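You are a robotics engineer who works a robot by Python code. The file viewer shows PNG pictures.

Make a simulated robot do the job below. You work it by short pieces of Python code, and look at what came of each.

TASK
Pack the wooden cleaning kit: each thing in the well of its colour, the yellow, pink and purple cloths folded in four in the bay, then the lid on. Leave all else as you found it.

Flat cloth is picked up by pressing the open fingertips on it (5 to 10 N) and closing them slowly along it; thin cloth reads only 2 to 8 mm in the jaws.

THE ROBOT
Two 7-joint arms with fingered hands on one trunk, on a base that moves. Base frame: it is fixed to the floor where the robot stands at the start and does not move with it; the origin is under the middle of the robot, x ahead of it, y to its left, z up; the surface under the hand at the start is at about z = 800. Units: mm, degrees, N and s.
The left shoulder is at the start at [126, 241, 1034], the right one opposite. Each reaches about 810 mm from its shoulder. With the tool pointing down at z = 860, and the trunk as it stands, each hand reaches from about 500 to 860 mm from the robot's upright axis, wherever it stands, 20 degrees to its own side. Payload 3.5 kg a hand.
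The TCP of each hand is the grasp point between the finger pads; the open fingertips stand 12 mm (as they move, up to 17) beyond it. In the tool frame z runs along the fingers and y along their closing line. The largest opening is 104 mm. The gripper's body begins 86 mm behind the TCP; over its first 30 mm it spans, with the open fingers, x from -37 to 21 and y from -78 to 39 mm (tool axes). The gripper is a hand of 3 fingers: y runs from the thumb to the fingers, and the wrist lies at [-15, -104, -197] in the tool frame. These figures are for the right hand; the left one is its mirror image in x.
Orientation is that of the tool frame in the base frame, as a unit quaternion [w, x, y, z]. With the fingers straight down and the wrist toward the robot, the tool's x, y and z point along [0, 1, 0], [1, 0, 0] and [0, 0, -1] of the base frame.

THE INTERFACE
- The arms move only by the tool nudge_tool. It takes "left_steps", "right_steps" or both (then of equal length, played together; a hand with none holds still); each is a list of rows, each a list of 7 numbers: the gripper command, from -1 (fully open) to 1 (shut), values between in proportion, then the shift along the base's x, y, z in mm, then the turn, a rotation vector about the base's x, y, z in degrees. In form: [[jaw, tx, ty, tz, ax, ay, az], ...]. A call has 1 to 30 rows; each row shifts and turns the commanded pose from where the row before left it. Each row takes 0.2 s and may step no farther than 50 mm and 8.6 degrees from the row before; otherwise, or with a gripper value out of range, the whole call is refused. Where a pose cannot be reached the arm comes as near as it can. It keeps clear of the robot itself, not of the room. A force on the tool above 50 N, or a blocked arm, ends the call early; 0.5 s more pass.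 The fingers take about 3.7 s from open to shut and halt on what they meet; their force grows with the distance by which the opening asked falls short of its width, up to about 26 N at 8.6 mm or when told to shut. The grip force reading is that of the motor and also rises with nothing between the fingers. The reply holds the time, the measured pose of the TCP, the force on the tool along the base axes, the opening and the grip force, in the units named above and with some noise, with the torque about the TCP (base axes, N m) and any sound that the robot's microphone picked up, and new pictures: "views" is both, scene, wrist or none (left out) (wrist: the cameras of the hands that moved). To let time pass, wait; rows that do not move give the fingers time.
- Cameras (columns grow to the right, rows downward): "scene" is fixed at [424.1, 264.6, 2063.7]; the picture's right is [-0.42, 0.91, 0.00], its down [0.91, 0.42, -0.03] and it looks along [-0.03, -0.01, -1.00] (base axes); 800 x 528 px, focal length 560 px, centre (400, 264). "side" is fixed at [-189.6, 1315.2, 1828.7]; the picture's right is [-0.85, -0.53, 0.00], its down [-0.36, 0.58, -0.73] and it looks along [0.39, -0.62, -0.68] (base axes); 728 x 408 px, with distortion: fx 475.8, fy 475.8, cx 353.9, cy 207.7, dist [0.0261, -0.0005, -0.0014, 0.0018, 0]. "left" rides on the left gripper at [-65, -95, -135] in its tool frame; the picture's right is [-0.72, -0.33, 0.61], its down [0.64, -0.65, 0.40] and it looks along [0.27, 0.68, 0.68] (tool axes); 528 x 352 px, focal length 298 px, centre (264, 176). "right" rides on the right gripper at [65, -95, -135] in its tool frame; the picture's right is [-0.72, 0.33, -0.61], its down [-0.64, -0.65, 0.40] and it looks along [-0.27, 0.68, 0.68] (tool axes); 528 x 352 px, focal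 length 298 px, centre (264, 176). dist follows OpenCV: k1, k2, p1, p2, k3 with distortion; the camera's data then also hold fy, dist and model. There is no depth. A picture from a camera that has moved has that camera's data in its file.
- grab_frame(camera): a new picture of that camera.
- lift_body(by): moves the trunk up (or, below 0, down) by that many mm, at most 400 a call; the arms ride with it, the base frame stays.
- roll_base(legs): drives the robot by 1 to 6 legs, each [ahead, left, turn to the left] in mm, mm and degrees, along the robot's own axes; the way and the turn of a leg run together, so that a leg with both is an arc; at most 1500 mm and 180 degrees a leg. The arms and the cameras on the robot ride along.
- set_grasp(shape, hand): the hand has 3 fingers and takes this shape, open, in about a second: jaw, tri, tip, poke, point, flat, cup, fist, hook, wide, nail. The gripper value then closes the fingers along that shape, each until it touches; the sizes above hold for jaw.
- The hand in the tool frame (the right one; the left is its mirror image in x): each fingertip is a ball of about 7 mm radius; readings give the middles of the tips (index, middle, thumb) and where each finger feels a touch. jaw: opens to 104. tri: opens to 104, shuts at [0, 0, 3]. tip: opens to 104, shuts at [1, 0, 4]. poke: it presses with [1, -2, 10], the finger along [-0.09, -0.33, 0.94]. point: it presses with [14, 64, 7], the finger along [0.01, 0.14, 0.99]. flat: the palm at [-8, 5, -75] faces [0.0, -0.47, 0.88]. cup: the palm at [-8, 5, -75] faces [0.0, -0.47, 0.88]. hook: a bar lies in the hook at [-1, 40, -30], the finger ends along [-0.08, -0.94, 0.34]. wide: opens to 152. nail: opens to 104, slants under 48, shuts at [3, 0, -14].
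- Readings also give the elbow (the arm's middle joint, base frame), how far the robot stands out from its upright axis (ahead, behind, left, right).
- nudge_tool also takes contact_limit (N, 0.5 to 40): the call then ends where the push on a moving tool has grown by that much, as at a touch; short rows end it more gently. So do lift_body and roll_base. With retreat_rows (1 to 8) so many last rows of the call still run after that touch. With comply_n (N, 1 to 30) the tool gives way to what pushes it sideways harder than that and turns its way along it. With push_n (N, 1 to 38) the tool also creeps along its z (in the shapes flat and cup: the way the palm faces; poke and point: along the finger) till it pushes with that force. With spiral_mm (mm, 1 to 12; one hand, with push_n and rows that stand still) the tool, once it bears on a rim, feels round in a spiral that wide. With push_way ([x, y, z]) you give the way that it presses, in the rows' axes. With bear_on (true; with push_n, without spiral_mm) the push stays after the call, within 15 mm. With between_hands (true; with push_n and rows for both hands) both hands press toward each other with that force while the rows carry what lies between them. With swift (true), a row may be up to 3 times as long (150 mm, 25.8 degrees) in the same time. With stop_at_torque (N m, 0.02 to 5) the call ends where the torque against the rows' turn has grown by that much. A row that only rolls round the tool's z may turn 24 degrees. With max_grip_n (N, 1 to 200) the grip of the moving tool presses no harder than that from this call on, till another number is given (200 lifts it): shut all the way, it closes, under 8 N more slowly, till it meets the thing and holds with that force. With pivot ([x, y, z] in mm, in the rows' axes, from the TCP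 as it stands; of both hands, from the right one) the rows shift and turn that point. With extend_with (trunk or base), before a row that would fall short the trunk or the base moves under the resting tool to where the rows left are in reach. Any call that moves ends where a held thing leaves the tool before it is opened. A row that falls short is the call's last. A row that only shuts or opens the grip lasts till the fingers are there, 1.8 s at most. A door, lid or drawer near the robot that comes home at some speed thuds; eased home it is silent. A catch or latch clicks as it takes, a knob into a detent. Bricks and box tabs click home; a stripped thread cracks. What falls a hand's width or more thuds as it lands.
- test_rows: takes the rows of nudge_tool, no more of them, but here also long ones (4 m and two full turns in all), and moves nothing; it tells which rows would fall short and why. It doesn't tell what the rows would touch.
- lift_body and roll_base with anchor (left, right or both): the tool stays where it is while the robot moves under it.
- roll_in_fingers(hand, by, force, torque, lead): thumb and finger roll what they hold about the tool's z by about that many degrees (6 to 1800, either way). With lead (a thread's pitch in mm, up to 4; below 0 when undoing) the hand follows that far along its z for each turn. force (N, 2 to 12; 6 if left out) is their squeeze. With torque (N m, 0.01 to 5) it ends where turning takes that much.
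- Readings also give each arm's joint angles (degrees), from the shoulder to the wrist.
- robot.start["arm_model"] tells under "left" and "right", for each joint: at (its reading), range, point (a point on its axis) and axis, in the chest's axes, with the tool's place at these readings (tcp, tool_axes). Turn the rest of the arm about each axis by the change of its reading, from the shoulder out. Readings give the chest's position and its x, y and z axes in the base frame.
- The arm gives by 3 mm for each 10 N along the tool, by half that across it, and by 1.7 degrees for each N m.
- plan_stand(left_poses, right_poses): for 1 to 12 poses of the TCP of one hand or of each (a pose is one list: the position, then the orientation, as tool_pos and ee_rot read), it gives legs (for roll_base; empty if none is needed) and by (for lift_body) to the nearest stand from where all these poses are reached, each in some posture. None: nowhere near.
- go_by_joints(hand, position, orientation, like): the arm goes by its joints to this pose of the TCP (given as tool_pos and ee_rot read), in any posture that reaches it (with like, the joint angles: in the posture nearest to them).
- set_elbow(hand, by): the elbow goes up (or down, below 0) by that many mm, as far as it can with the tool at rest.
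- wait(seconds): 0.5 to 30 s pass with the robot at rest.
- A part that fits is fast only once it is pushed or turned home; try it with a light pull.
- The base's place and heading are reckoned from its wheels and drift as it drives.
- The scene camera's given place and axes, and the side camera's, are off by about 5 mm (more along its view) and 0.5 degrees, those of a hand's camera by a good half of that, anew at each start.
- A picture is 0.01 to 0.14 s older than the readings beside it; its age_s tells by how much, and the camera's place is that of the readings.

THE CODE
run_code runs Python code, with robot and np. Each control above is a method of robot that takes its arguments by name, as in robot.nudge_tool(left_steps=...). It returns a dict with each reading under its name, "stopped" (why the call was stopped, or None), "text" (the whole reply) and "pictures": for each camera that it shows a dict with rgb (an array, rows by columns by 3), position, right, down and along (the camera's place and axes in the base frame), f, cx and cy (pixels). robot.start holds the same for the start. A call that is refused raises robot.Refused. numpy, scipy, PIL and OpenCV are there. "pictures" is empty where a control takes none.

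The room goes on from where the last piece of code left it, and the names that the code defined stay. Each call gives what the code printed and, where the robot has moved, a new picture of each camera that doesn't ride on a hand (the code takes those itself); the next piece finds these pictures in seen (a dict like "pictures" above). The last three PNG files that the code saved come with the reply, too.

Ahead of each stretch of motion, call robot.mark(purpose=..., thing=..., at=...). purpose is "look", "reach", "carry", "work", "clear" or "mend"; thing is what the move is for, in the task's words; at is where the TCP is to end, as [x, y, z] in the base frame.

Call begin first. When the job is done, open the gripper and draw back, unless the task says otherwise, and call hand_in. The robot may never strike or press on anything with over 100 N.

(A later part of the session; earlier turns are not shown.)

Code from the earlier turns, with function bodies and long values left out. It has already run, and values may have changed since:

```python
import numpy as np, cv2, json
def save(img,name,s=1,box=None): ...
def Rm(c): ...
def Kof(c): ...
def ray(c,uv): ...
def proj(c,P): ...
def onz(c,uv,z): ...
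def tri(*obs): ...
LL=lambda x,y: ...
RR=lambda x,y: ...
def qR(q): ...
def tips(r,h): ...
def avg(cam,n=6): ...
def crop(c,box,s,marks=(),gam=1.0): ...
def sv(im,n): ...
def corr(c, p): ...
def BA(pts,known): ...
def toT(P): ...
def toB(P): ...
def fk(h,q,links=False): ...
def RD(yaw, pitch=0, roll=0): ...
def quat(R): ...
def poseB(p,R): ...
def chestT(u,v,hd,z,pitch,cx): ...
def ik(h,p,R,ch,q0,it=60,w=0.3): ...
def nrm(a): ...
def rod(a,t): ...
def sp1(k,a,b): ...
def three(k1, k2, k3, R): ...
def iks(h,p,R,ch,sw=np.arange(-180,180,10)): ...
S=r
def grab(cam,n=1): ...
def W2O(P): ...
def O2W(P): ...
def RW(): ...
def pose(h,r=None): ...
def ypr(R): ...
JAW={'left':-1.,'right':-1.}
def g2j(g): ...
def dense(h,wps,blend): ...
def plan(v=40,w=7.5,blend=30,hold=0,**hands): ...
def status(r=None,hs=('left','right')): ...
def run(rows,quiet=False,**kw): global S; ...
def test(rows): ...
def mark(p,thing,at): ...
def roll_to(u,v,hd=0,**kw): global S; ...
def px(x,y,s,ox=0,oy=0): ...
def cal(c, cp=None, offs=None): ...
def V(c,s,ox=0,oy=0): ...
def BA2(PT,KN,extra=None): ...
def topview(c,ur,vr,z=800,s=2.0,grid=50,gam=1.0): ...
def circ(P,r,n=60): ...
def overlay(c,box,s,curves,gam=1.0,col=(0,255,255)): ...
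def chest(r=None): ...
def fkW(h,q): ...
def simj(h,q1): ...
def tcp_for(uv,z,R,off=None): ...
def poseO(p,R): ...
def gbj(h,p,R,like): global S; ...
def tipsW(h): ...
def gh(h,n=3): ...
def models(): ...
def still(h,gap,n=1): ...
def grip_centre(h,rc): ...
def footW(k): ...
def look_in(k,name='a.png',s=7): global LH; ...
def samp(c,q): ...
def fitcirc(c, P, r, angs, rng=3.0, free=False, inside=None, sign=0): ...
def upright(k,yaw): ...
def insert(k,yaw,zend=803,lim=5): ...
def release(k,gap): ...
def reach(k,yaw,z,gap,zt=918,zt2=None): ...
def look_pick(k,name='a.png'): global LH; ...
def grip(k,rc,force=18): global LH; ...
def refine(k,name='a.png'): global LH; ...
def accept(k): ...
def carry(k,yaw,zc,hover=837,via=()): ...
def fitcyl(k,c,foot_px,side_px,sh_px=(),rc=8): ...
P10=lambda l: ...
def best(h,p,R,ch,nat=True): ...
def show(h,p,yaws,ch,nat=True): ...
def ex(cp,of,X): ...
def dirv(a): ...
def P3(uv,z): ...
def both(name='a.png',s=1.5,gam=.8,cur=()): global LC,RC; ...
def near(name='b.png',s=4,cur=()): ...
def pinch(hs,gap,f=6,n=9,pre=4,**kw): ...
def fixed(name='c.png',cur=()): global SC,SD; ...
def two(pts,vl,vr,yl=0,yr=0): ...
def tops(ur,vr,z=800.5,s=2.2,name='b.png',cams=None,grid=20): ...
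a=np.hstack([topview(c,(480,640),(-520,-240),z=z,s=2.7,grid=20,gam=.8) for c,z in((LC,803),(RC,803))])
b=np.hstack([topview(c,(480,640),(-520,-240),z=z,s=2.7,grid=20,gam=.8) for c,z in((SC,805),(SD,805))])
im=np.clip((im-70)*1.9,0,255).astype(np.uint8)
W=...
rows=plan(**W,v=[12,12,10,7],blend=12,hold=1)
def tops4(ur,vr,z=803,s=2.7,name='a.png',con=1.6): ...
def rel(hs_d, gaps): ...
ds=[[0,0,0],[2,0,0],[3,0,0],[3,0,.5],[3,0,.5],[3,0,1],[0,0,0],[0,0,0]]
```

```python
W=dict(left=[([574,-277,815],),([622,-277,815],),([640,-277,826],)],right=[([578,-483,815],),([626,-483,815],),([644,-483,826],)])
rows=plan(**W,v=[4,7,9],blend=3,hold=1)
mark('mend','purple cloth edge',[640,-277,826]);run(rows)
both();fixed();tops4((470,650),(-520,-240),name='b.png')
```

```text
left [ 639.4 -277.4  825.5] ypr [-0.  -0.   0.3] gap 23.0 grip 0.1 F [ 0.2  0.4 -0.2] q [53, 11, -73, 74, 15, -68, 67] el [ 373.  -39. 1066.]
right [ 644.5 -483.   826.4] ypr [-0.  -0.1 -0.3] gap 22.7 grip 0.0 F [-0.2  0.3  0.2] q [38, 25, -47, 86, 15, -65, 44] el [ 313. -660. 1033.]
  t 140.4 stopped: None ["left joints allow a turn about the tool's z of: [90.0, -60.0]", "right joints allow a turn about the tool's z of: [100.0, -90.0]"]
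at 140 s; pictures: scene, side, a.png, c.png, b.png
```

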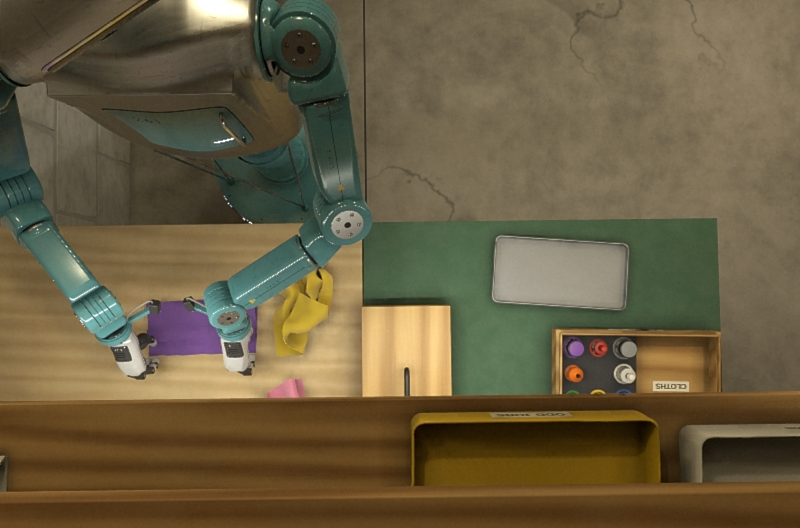

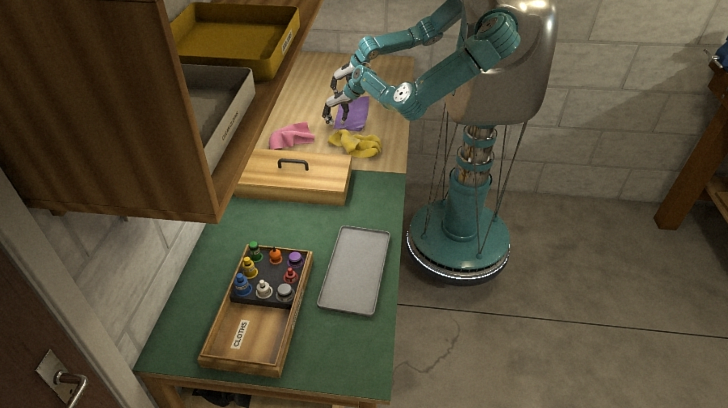

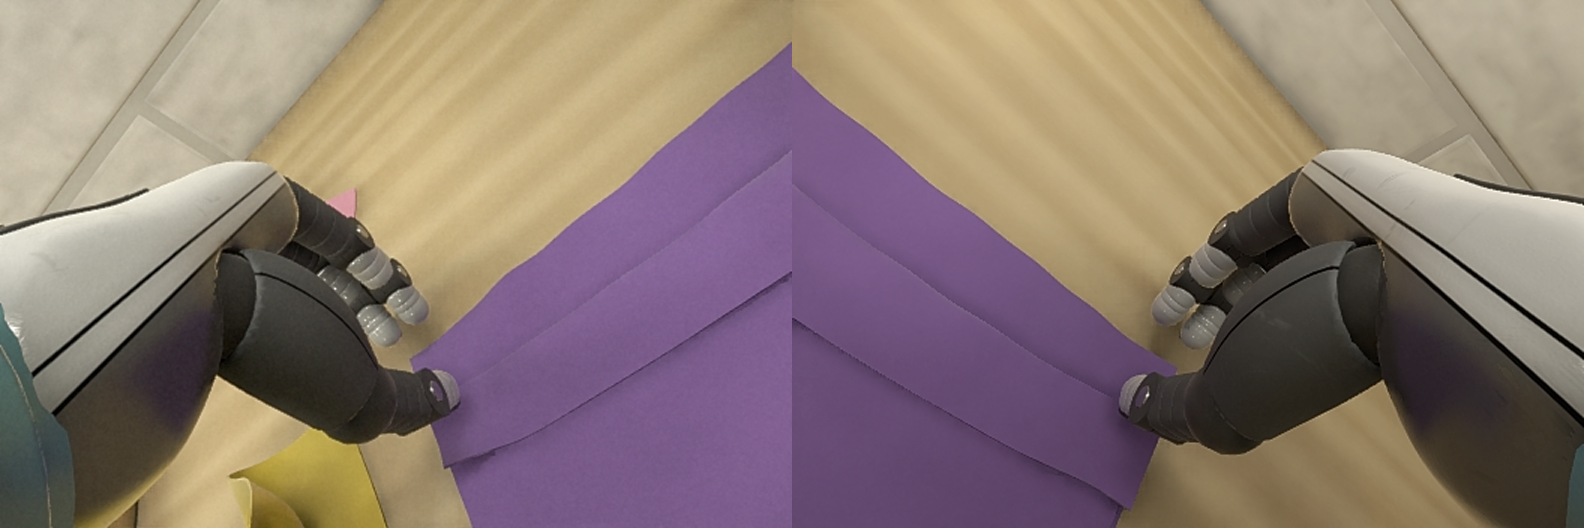

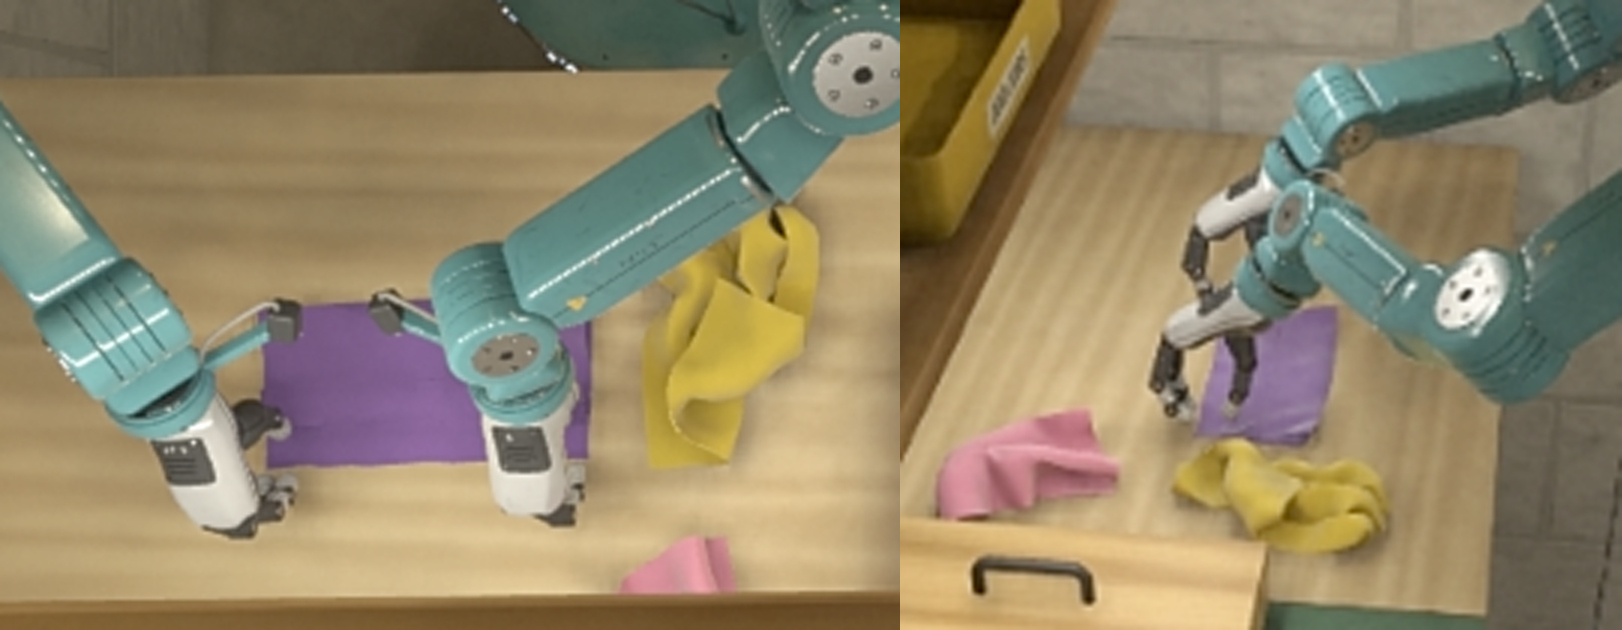

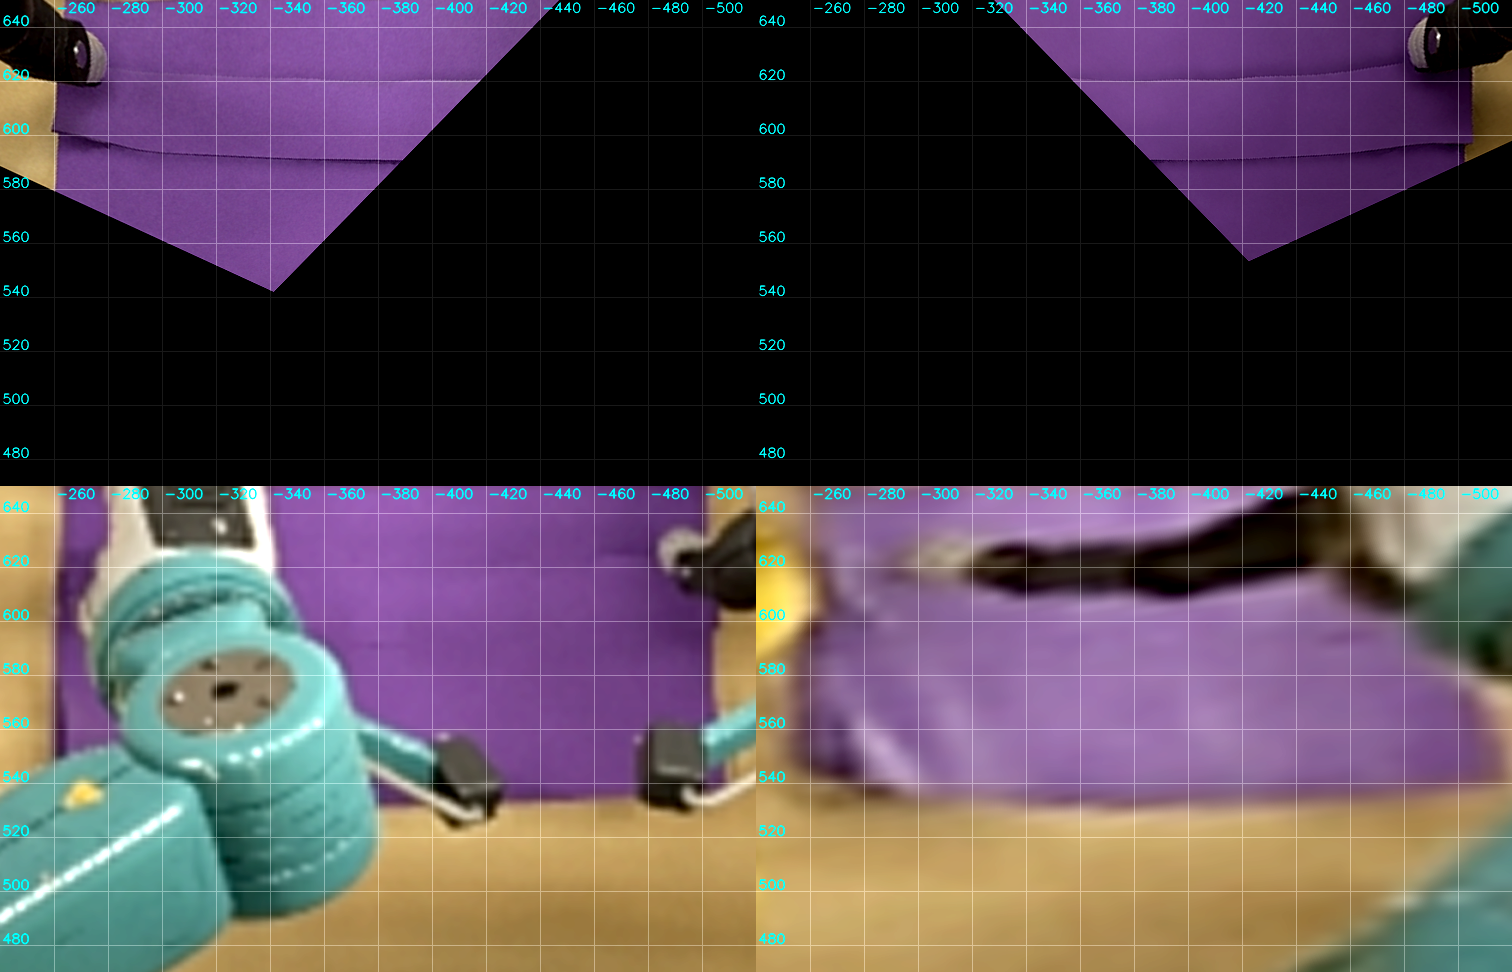

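```python
W=dict(left=[([590,-288,826],RD(0),14),([589,-288,815],)],right=[([590,-473,826],RD(0),14),([589,-473,815],)])
mark('mend','purple cloth edge',[589,-288,815]);run(plan(**W,v=[14,6],blend=5,hold=1))
gs=[14]*3+list(np.linspace(14,78,15)[1:]);ds=[[0,0,0]]*3+[[32/14,0,0]]*14
mark('mend','purple cloth edge',[621,-288,812]);run(rel({'left':ds,'right':ds},gs),push_n=2)
both();fixed();tops4((510,690),(-520,-240),name='b.png')
```

```text
left [ 589.6 -288.5  815.6] ypr [-0.   0.1 -0.4] gap 14.0 grip 0.0 F [0.6 0.6 0.8] q [49, 14, -76, 84, 11, -73, 73] el [ 356.  -28. 1050.]
right [ 588.2 -472.6  815. ] ypr [-0.   0.1  0.2] gap 13.0 grip 0.1 F [0.2 0.1 1.2] q [30, 29, -49, 98, 9, -68, 51] el [ 277. -677. 1019.]
  t 142.3 stopped: None ["left joints allow a turn about the tool's z of: [60.0, -80.0]", "right joints allow a turn about the tool's z of: [130.0, -130.0]"]
left [ 621.2 -287.8  814.5] ypr [ 0.1  0.3 -0.2] gap 79.2 grip 0.1 F [-0.   0.2  2. ] q [51, 11, -75, 76, 13, -68, 70] el [ 365.  -41. 1058.]
right [ 620.9 -472.6  814.6] ypr [-0.   0.3  0.2] gap 80.3 grip 0.1 F [-0.6  0.5  2.4] q [34, 26, -48, 90, 11, -65, 48] el [ 297. -663. 1024.]
  t 146.2 stopped: None ["left joints allow a turn about the tool's z of: [100.0, -60.0]", "right joints allow a turn about the tool's z of: [100.0, -100.0]"]
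at 146 s; pictures: scene, side, a.png, c.png, b.png
```

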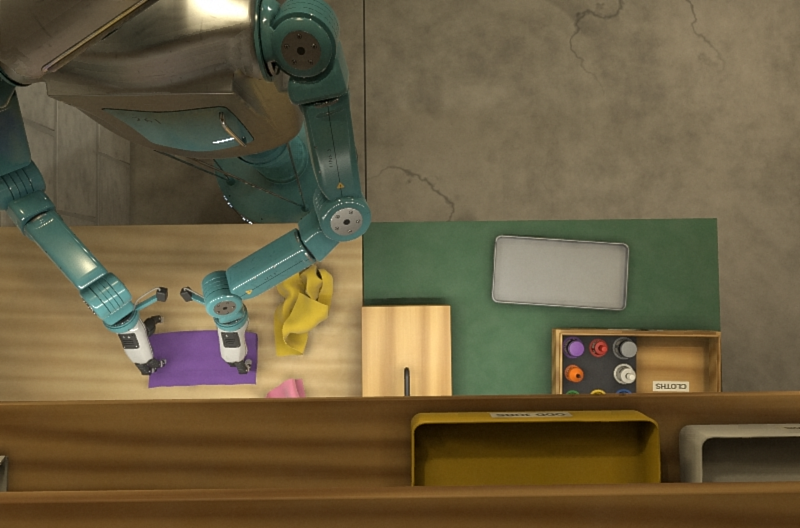

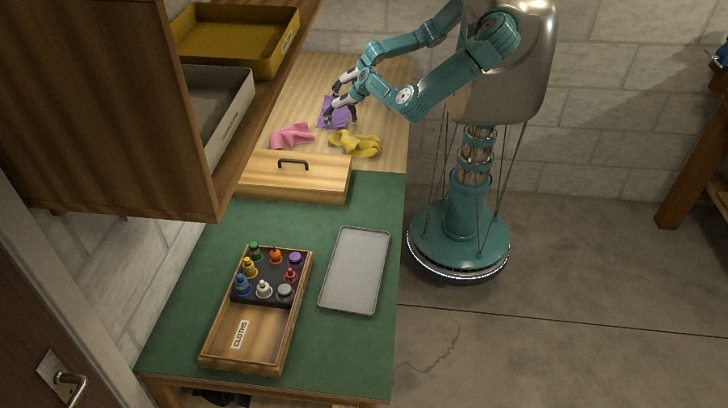

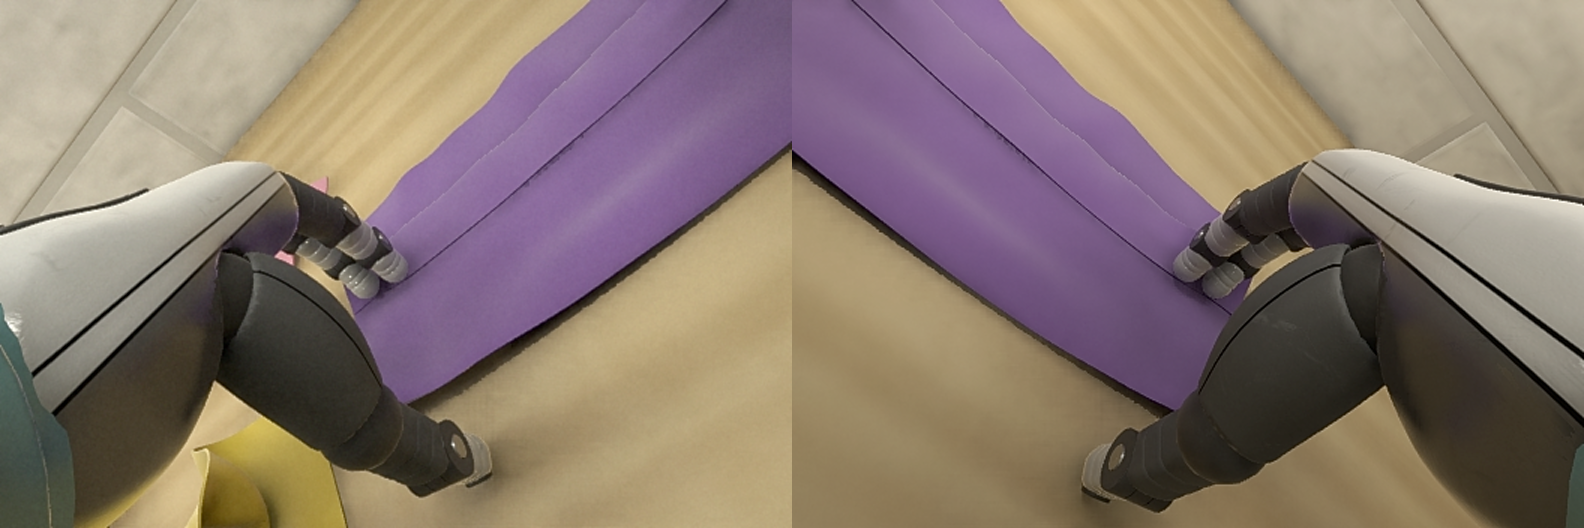

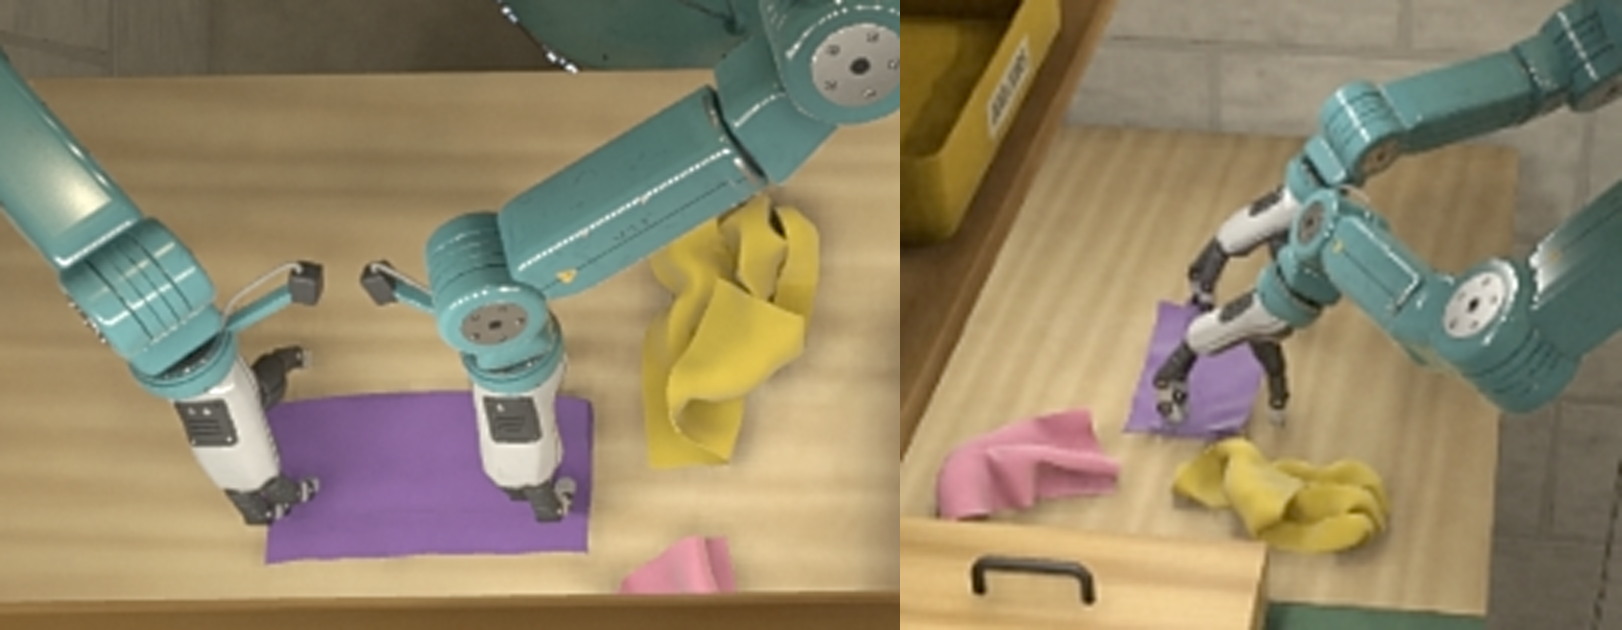

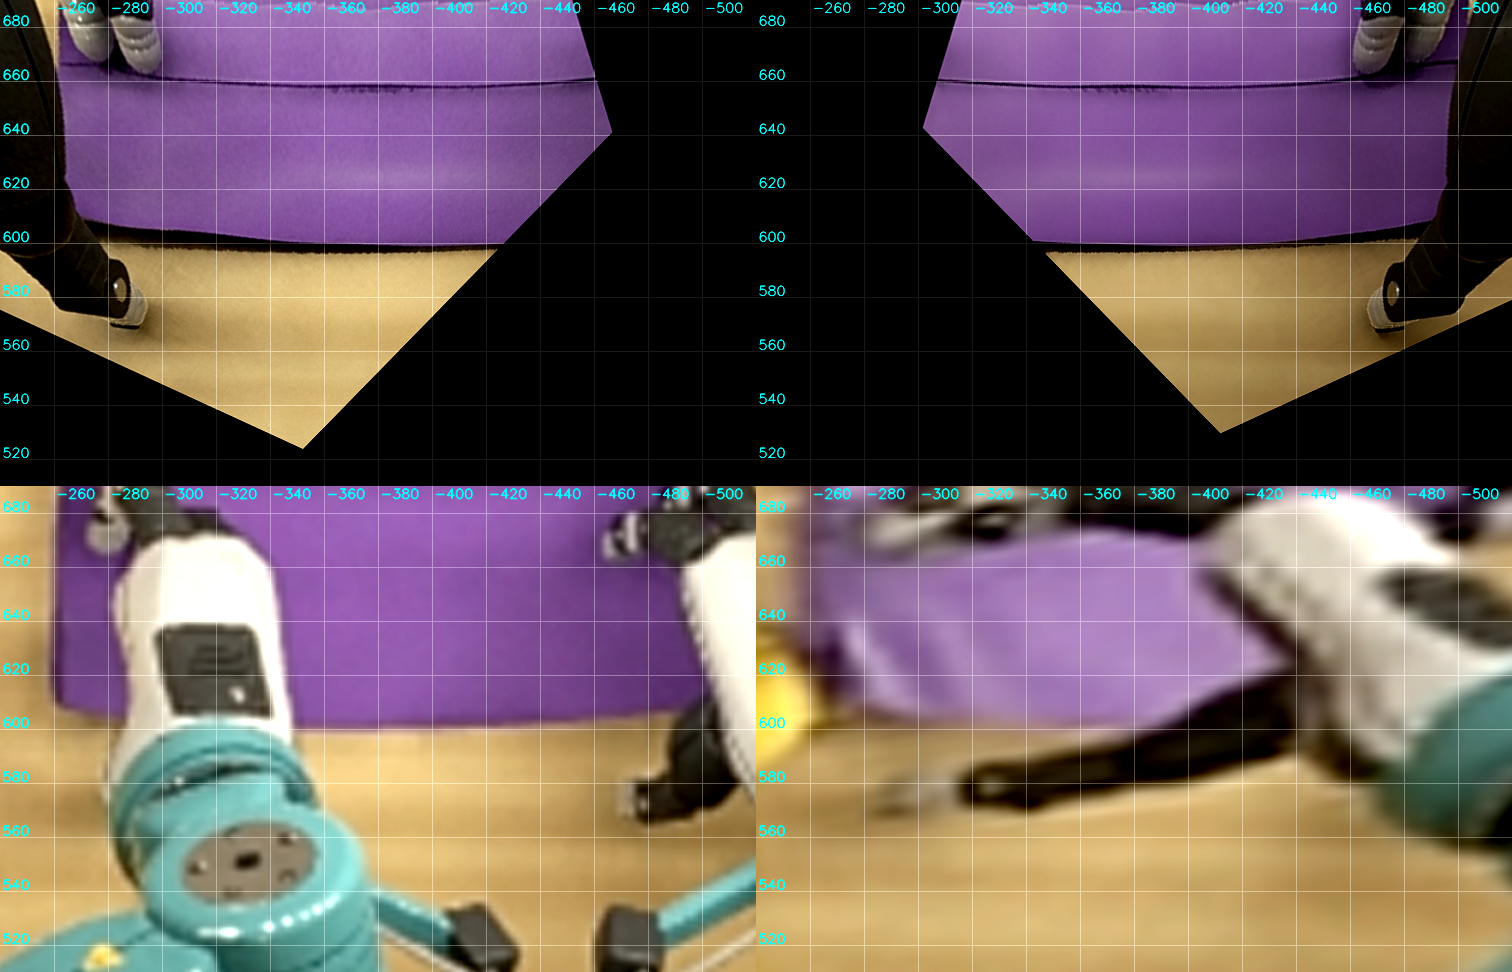

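```python
W=dict(left=[([621,-288,824],),([630,-281,825],RD(0,2),24),([630,-281,816],)],right=[([621,-473,824],),([630,-479,825],RD(0,2),24),([630,-479,816],)])
rows=plan(**W,v=[6,1.3,5],blend=3,hold=1);print(len(rows['left_steps']))
mark('mend','purple cloth fold',[630,-281,813]);run(rows)
pinch(['left','right'],24,pre=3,n=8)
print(S['left_fingertips'],S['right_fingertips'])
both();near()
```

```text
14
left [ 630.6 -280.7  815.5] ypr [-0.   1.6  0.2] gap 23.0 grip 0.1 F [0.5 0.8 0.1] q [51, 11, -74, 75, 11, -67, 70] el [ 365.  -39. 1058.]
right [ 629.8 -479.5  815.5] ypr [ 0.1  1.5 -0.3] gap 23.4 grip 0.0 F [-0.1  0.6  0.1] q [34, 26, -48, 88, 11, -64, 47] el [ 299. -664. 1025.]
  t 149.1 stopped: None ["left joints allow a turn about the tool's z of: [50.0, -60.0]", "right joints allow a turn about the tool's z of: [100.0, -100.0]"]
left [ 632.5 -281.6  813.4] ypr [-0.   2.1 -0.1] gap 0.0 grip 0.0 F [0.6 0.1 5.4] q [51, 11, -74, 74, 11, -66, 70] el [ 365.  -39. 1057.]
right [ 631.4 -479.2  813.7] ypr [ 0.1  2.  -0.1] gap 0.0 grip 5.4 F [0.6 1.  5. ] q [34, 26, -48, 88, 10, -63, 47] el [ 298. -663. 1024.]
  t 154.0 stopped: stopped in row 13 (left hand): the held thing left the tool; the commanded pose is now the measured one ['left_mean force: [0.45, 1.14, 5.14]', 'right_mean force: [0.08, 0.32, 5.28]', "left joints allow a turn about the tool's z of: [50.0, -60.0]", "right joints allow a turn about the tool's z of: [100.0, -100.0]", 'stopped in row 13 (left hand): the held thing left the tool; the commanded pose is now the measured one']
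[[-6.1, 5.8, 5.4], [11.3, 4.6, 4.3], [1.5, -3.1, 3.3]] [[6.0, 4.7, 5.1], [-11.3, 3.8, 3.6], [-0.7, -3.4, 3.8]]
at 154 s; pictures: scene, side, a.png, b.png
```

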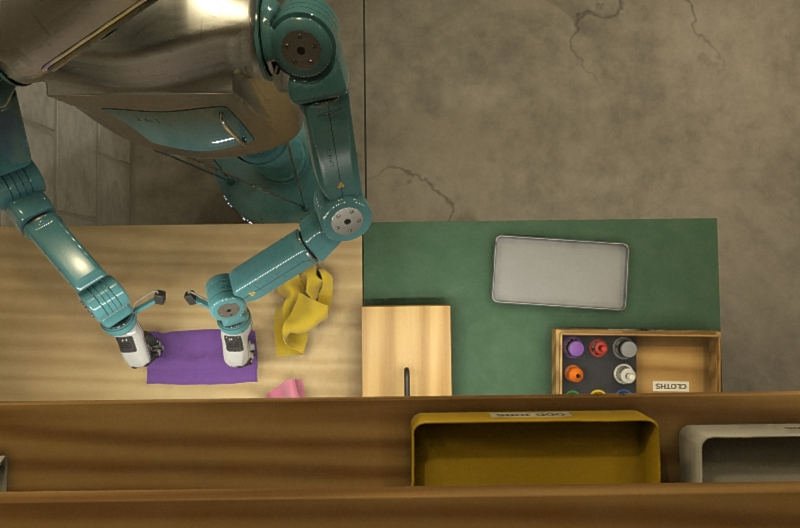

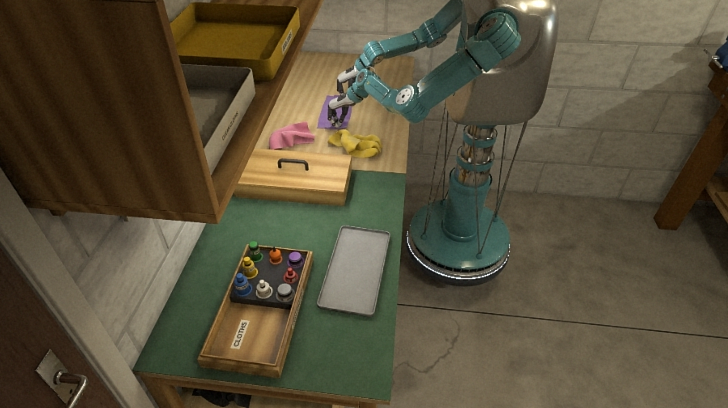

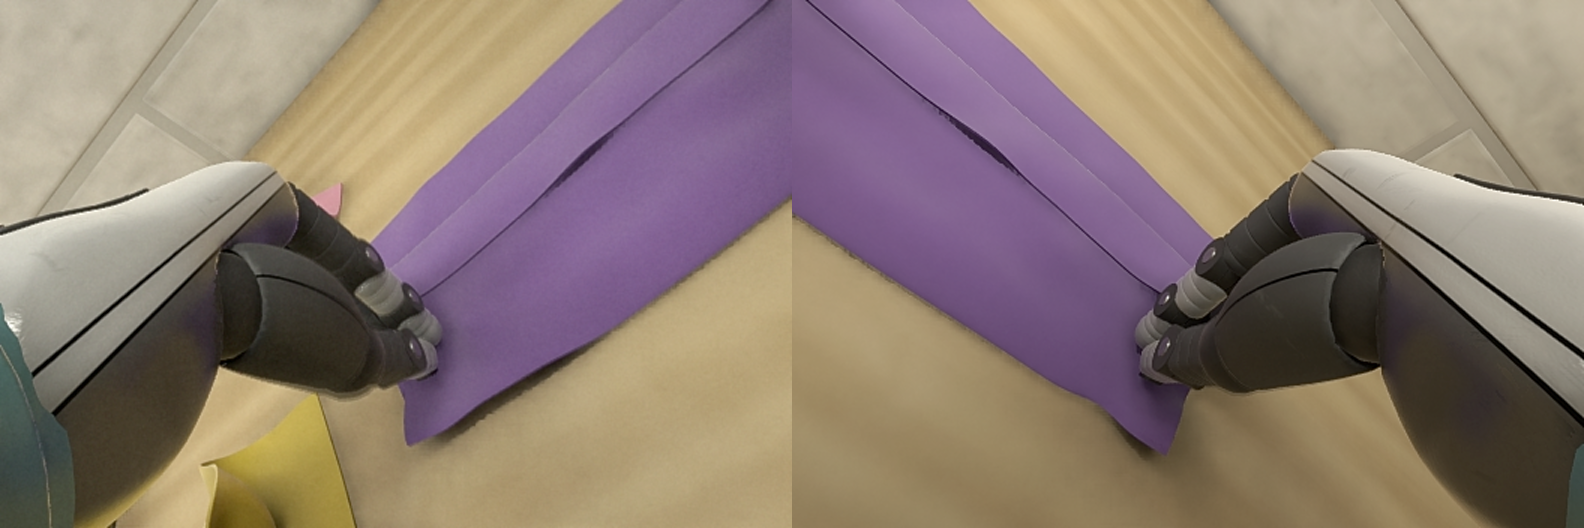

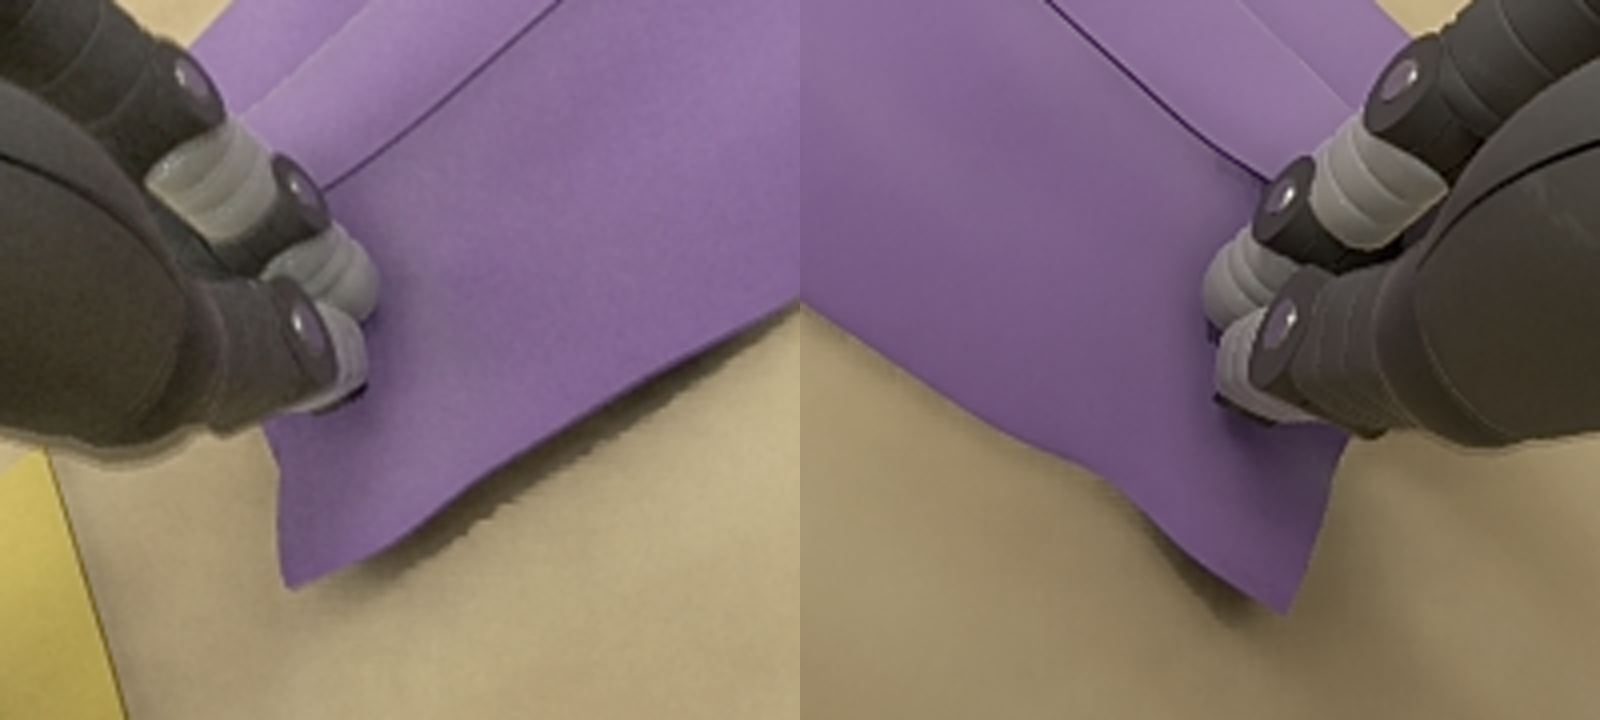

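```python
fixed();tops4((570,740),(-520,-240),name='b.png')
ch=chest()
show('left',[625,-292,813],[-55,-45],ch);show('right',[625,-470,813],[55,45],ch)
```

```text
left [625, -292, 813] -55 (35, 50, [48.0, 12.0, -57.0, 66.0, 52.0, -50.0, -18.0], [357.0, -30.0, 1052.0])
   left [625, -292, 813] -45 (35, 50, [46.0, 13.0, -58.0, 70.0, 41.0, -50.0, -1.0], [351.0, -27.0, 1046.0])
   right [625, -470, 813] 55 (50, 50, [40.0, 27.0, -43.0, 73.0, 62.0, -55.0, -35.0], [321.0, -671.0, 1046.0])
   right [625, -470, 813] 45 (50, 50, [38.0, 28.0, -43.0, 78.0, 53.0, -53.0, -20.0], [311.0, -675.0, 1040.0])
at 155 s; pictures: c.png, b.png
```

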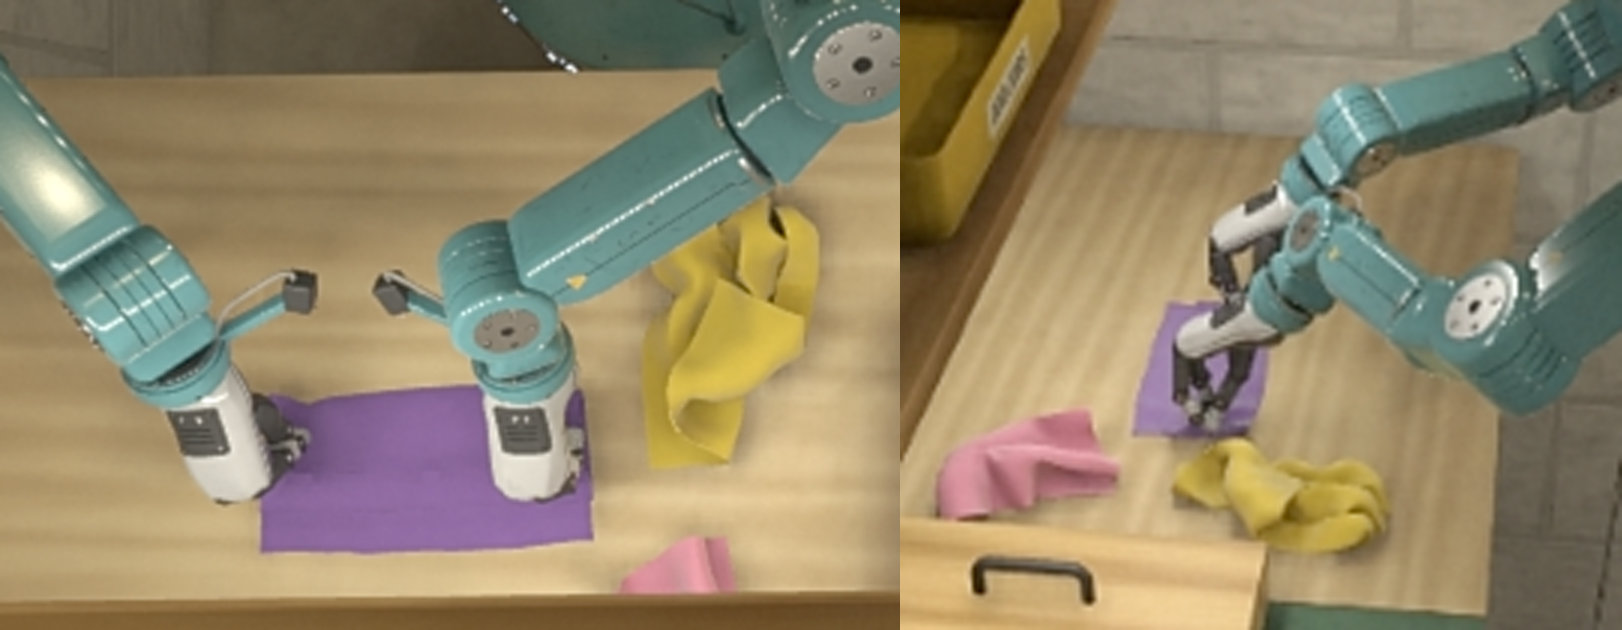

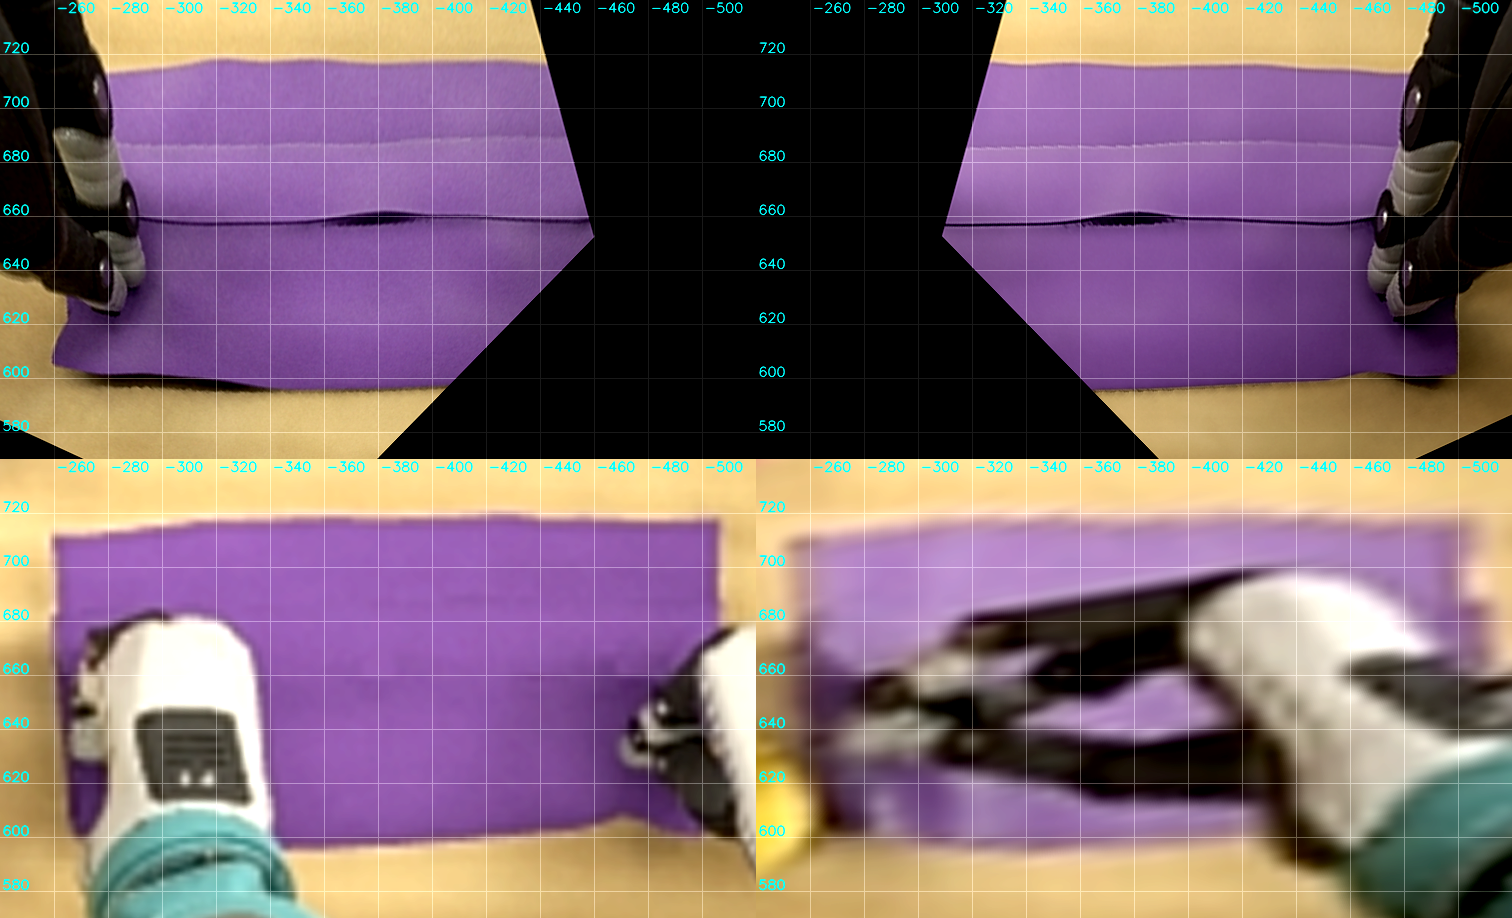

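```python
def pinch(hs,gap,f=7,n=9,pre=3,force=200,**kw):
    js=[g2j(gap)]*pre+list(np.linspace(g2j(gap),1,n+1)[1:])+[1.]*2
    return run({h+'_steps':[[float(j),0,0,0,0,0,0] for j in js] for h in hs},push_n=f,max_grip_n=force,**kw)
JAW.update(left=1.,right=1.)
W=dict(left=[([632,-282,826],),([626,-293,830],RD(-52,1),46),([626,-293,816],)],right=[([631,-479,826],),([624,-468,830],RD(52,1),46),([624,-468,816],)])
rows=plan(**W,v=[7,5,6],w=6.5,blend=3,hold=1);print(len(rows['left_steps']),test(rows))
mark('mend','purple cloth fold',[626,-293,813]);run(rows)
both();near()
```

```text
15 every row is in reach
left fingertips at the last pose, as now bent (base frame): [[682.0, -2.0, 810.0], [689.0, 13.0, 811.0], [686.0, 6.0, 813.0]]
right fingertips at the last pose, as now bent (base frame): [[750.0, -152.0, 809.0], [767.0, -157.0, 810.0], [759.0, -154.0, 811.0]]
left [ 625.3 -292.4  813.9] ypr [-51.9   0.6   0.1] gap 45.7 grip 0.1 F [0.7 0.6 0.5] q [62, 18, -85, 68, 62, -36, 1] el [ 392.   -6. 1101.]
right [ 623.2 -468.2  813.9] ypr [51.9  0.8 -0. ] gap 43.9 grip 0.0 F [0.2 0.2 1.1] q [47, 33, -59, 76, 68, -45, -25] el [ 332. -697. 1072.]
  t 158.5 stopped: None ["left joints allow a turn about the tool's z of: [40.0, -110.0]", "right joints allow a turn about the tool's z of: [150.0, -50.0]"]
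at 159 s; pictures: scene, side, a.png, b.png
```

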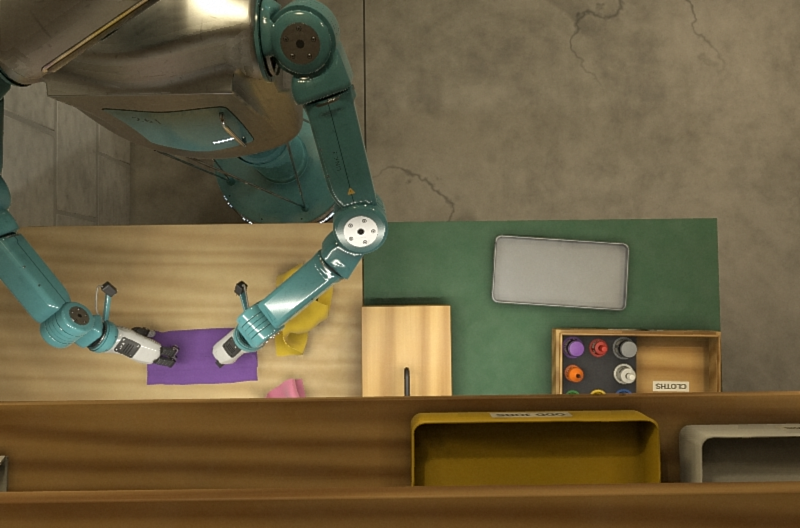

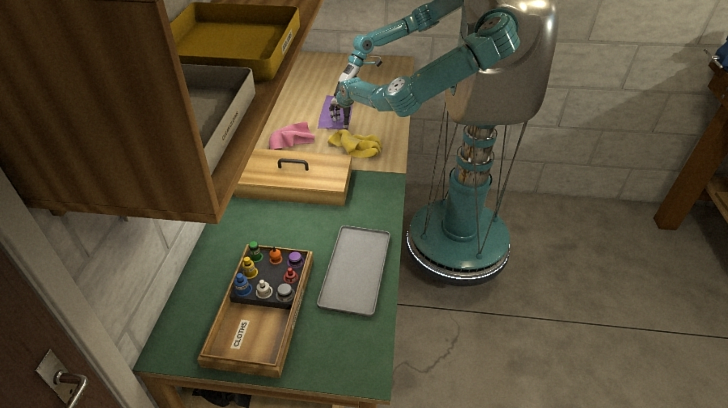

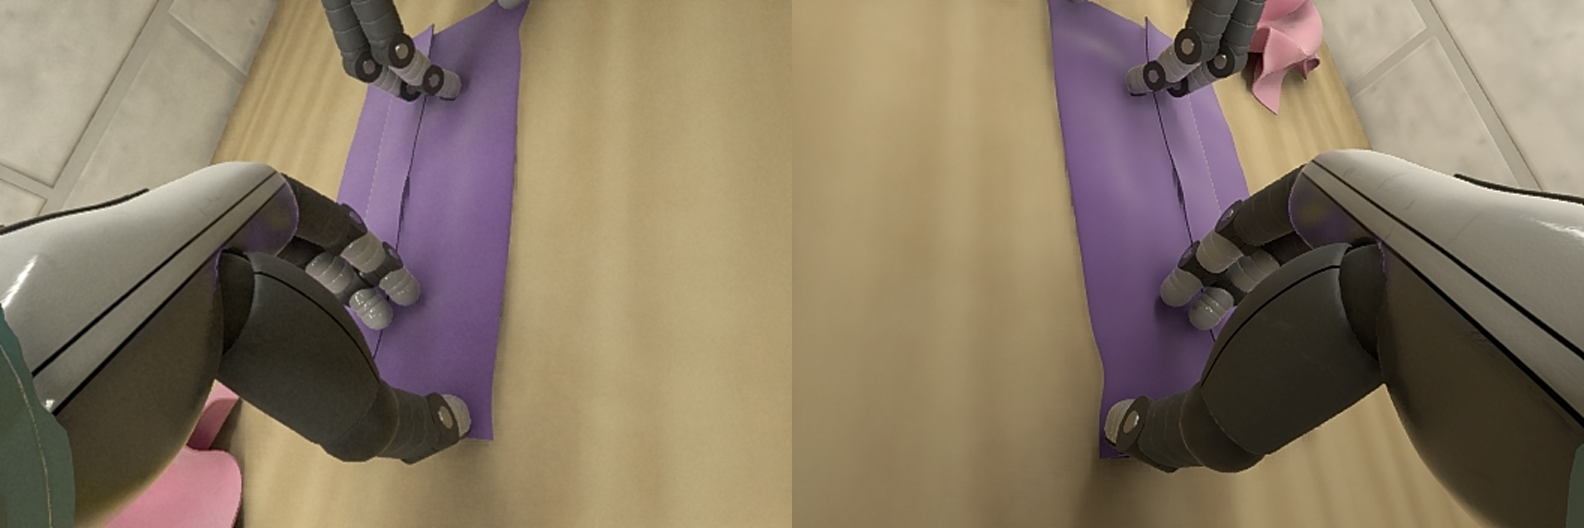

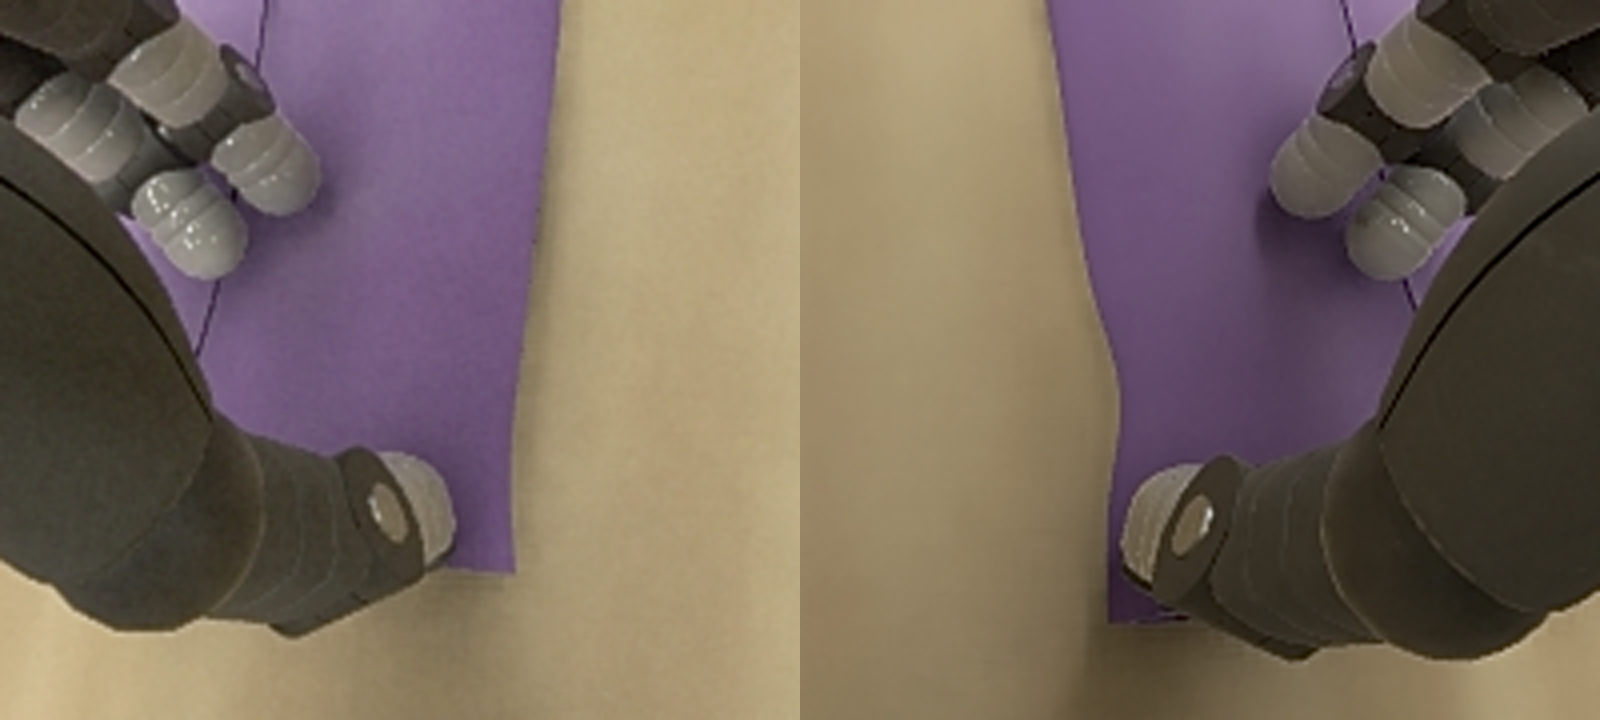

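```python
def pinch2(sh,gap,f=7,n=11,pre=3,force=200,pre_sh=None,end=0,**kw):
    gs=[gap]*pre+list(np.linspace(gap,end,n+1)[1:])+[end]*2
    D={h:[np.array(pre_sh[h],float) if (pre_sh and i==0) else np.zeros(3) for i in range(pre)]+[np.array(d,float)/n]*n+[np.zeros(3)]*2 for h,d in sh.items()}
    return run(rel(D,gs),push_n=f,max_grip_n=force,**kw)
pinch2({'left':[0,-17,0],'right':[0,17,0]},46,pre_sh={'left':[-4,0,1],'right':[-3,0,1]},force=16)
print(S['left_fingertips'],S['right_fingertips'])
both();near()
```

```text
left [ 622.2 -310.1  811.8] ypr [-51.9   1.    0.1] gap 7.6 grip 16.1 F [1.1 2.  7.4] q [61, 15, -85, 66, 59, -36, 3] el [ 392.  -18. 1097.]
right [ 620.2 -451.1  811.7] ypr [51.9  1.1 -0.1] gap 7.9 grip 16.0 F [-1.  -0.5  8.7] q [46, 32, -59, 76, 65, -45, -22] el [ 334. -689. 1068.]
  t 162.3 stopped: None ['left_mean force: [-0.35, 2.77, 7.83]', 'right_mean force: [0.49, -0.69, 7.19]', "left joints allow a turn about the tool's z of: [40.0, -110.0]", "right joints allow a turn about the tool's z of: [150.0, -50.0]"]
[[-5.9, 8.3, 3.4], [11.2, 9.2, 3.2], [-0.5, -5.7, 0.2]] [[6.4, 8.1, 2.8], [-10.8, 8.5, 1.9], [0.8, -6.8, 0.6]]
at 162 s; pictures: scene, side, a.png, b.png
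```

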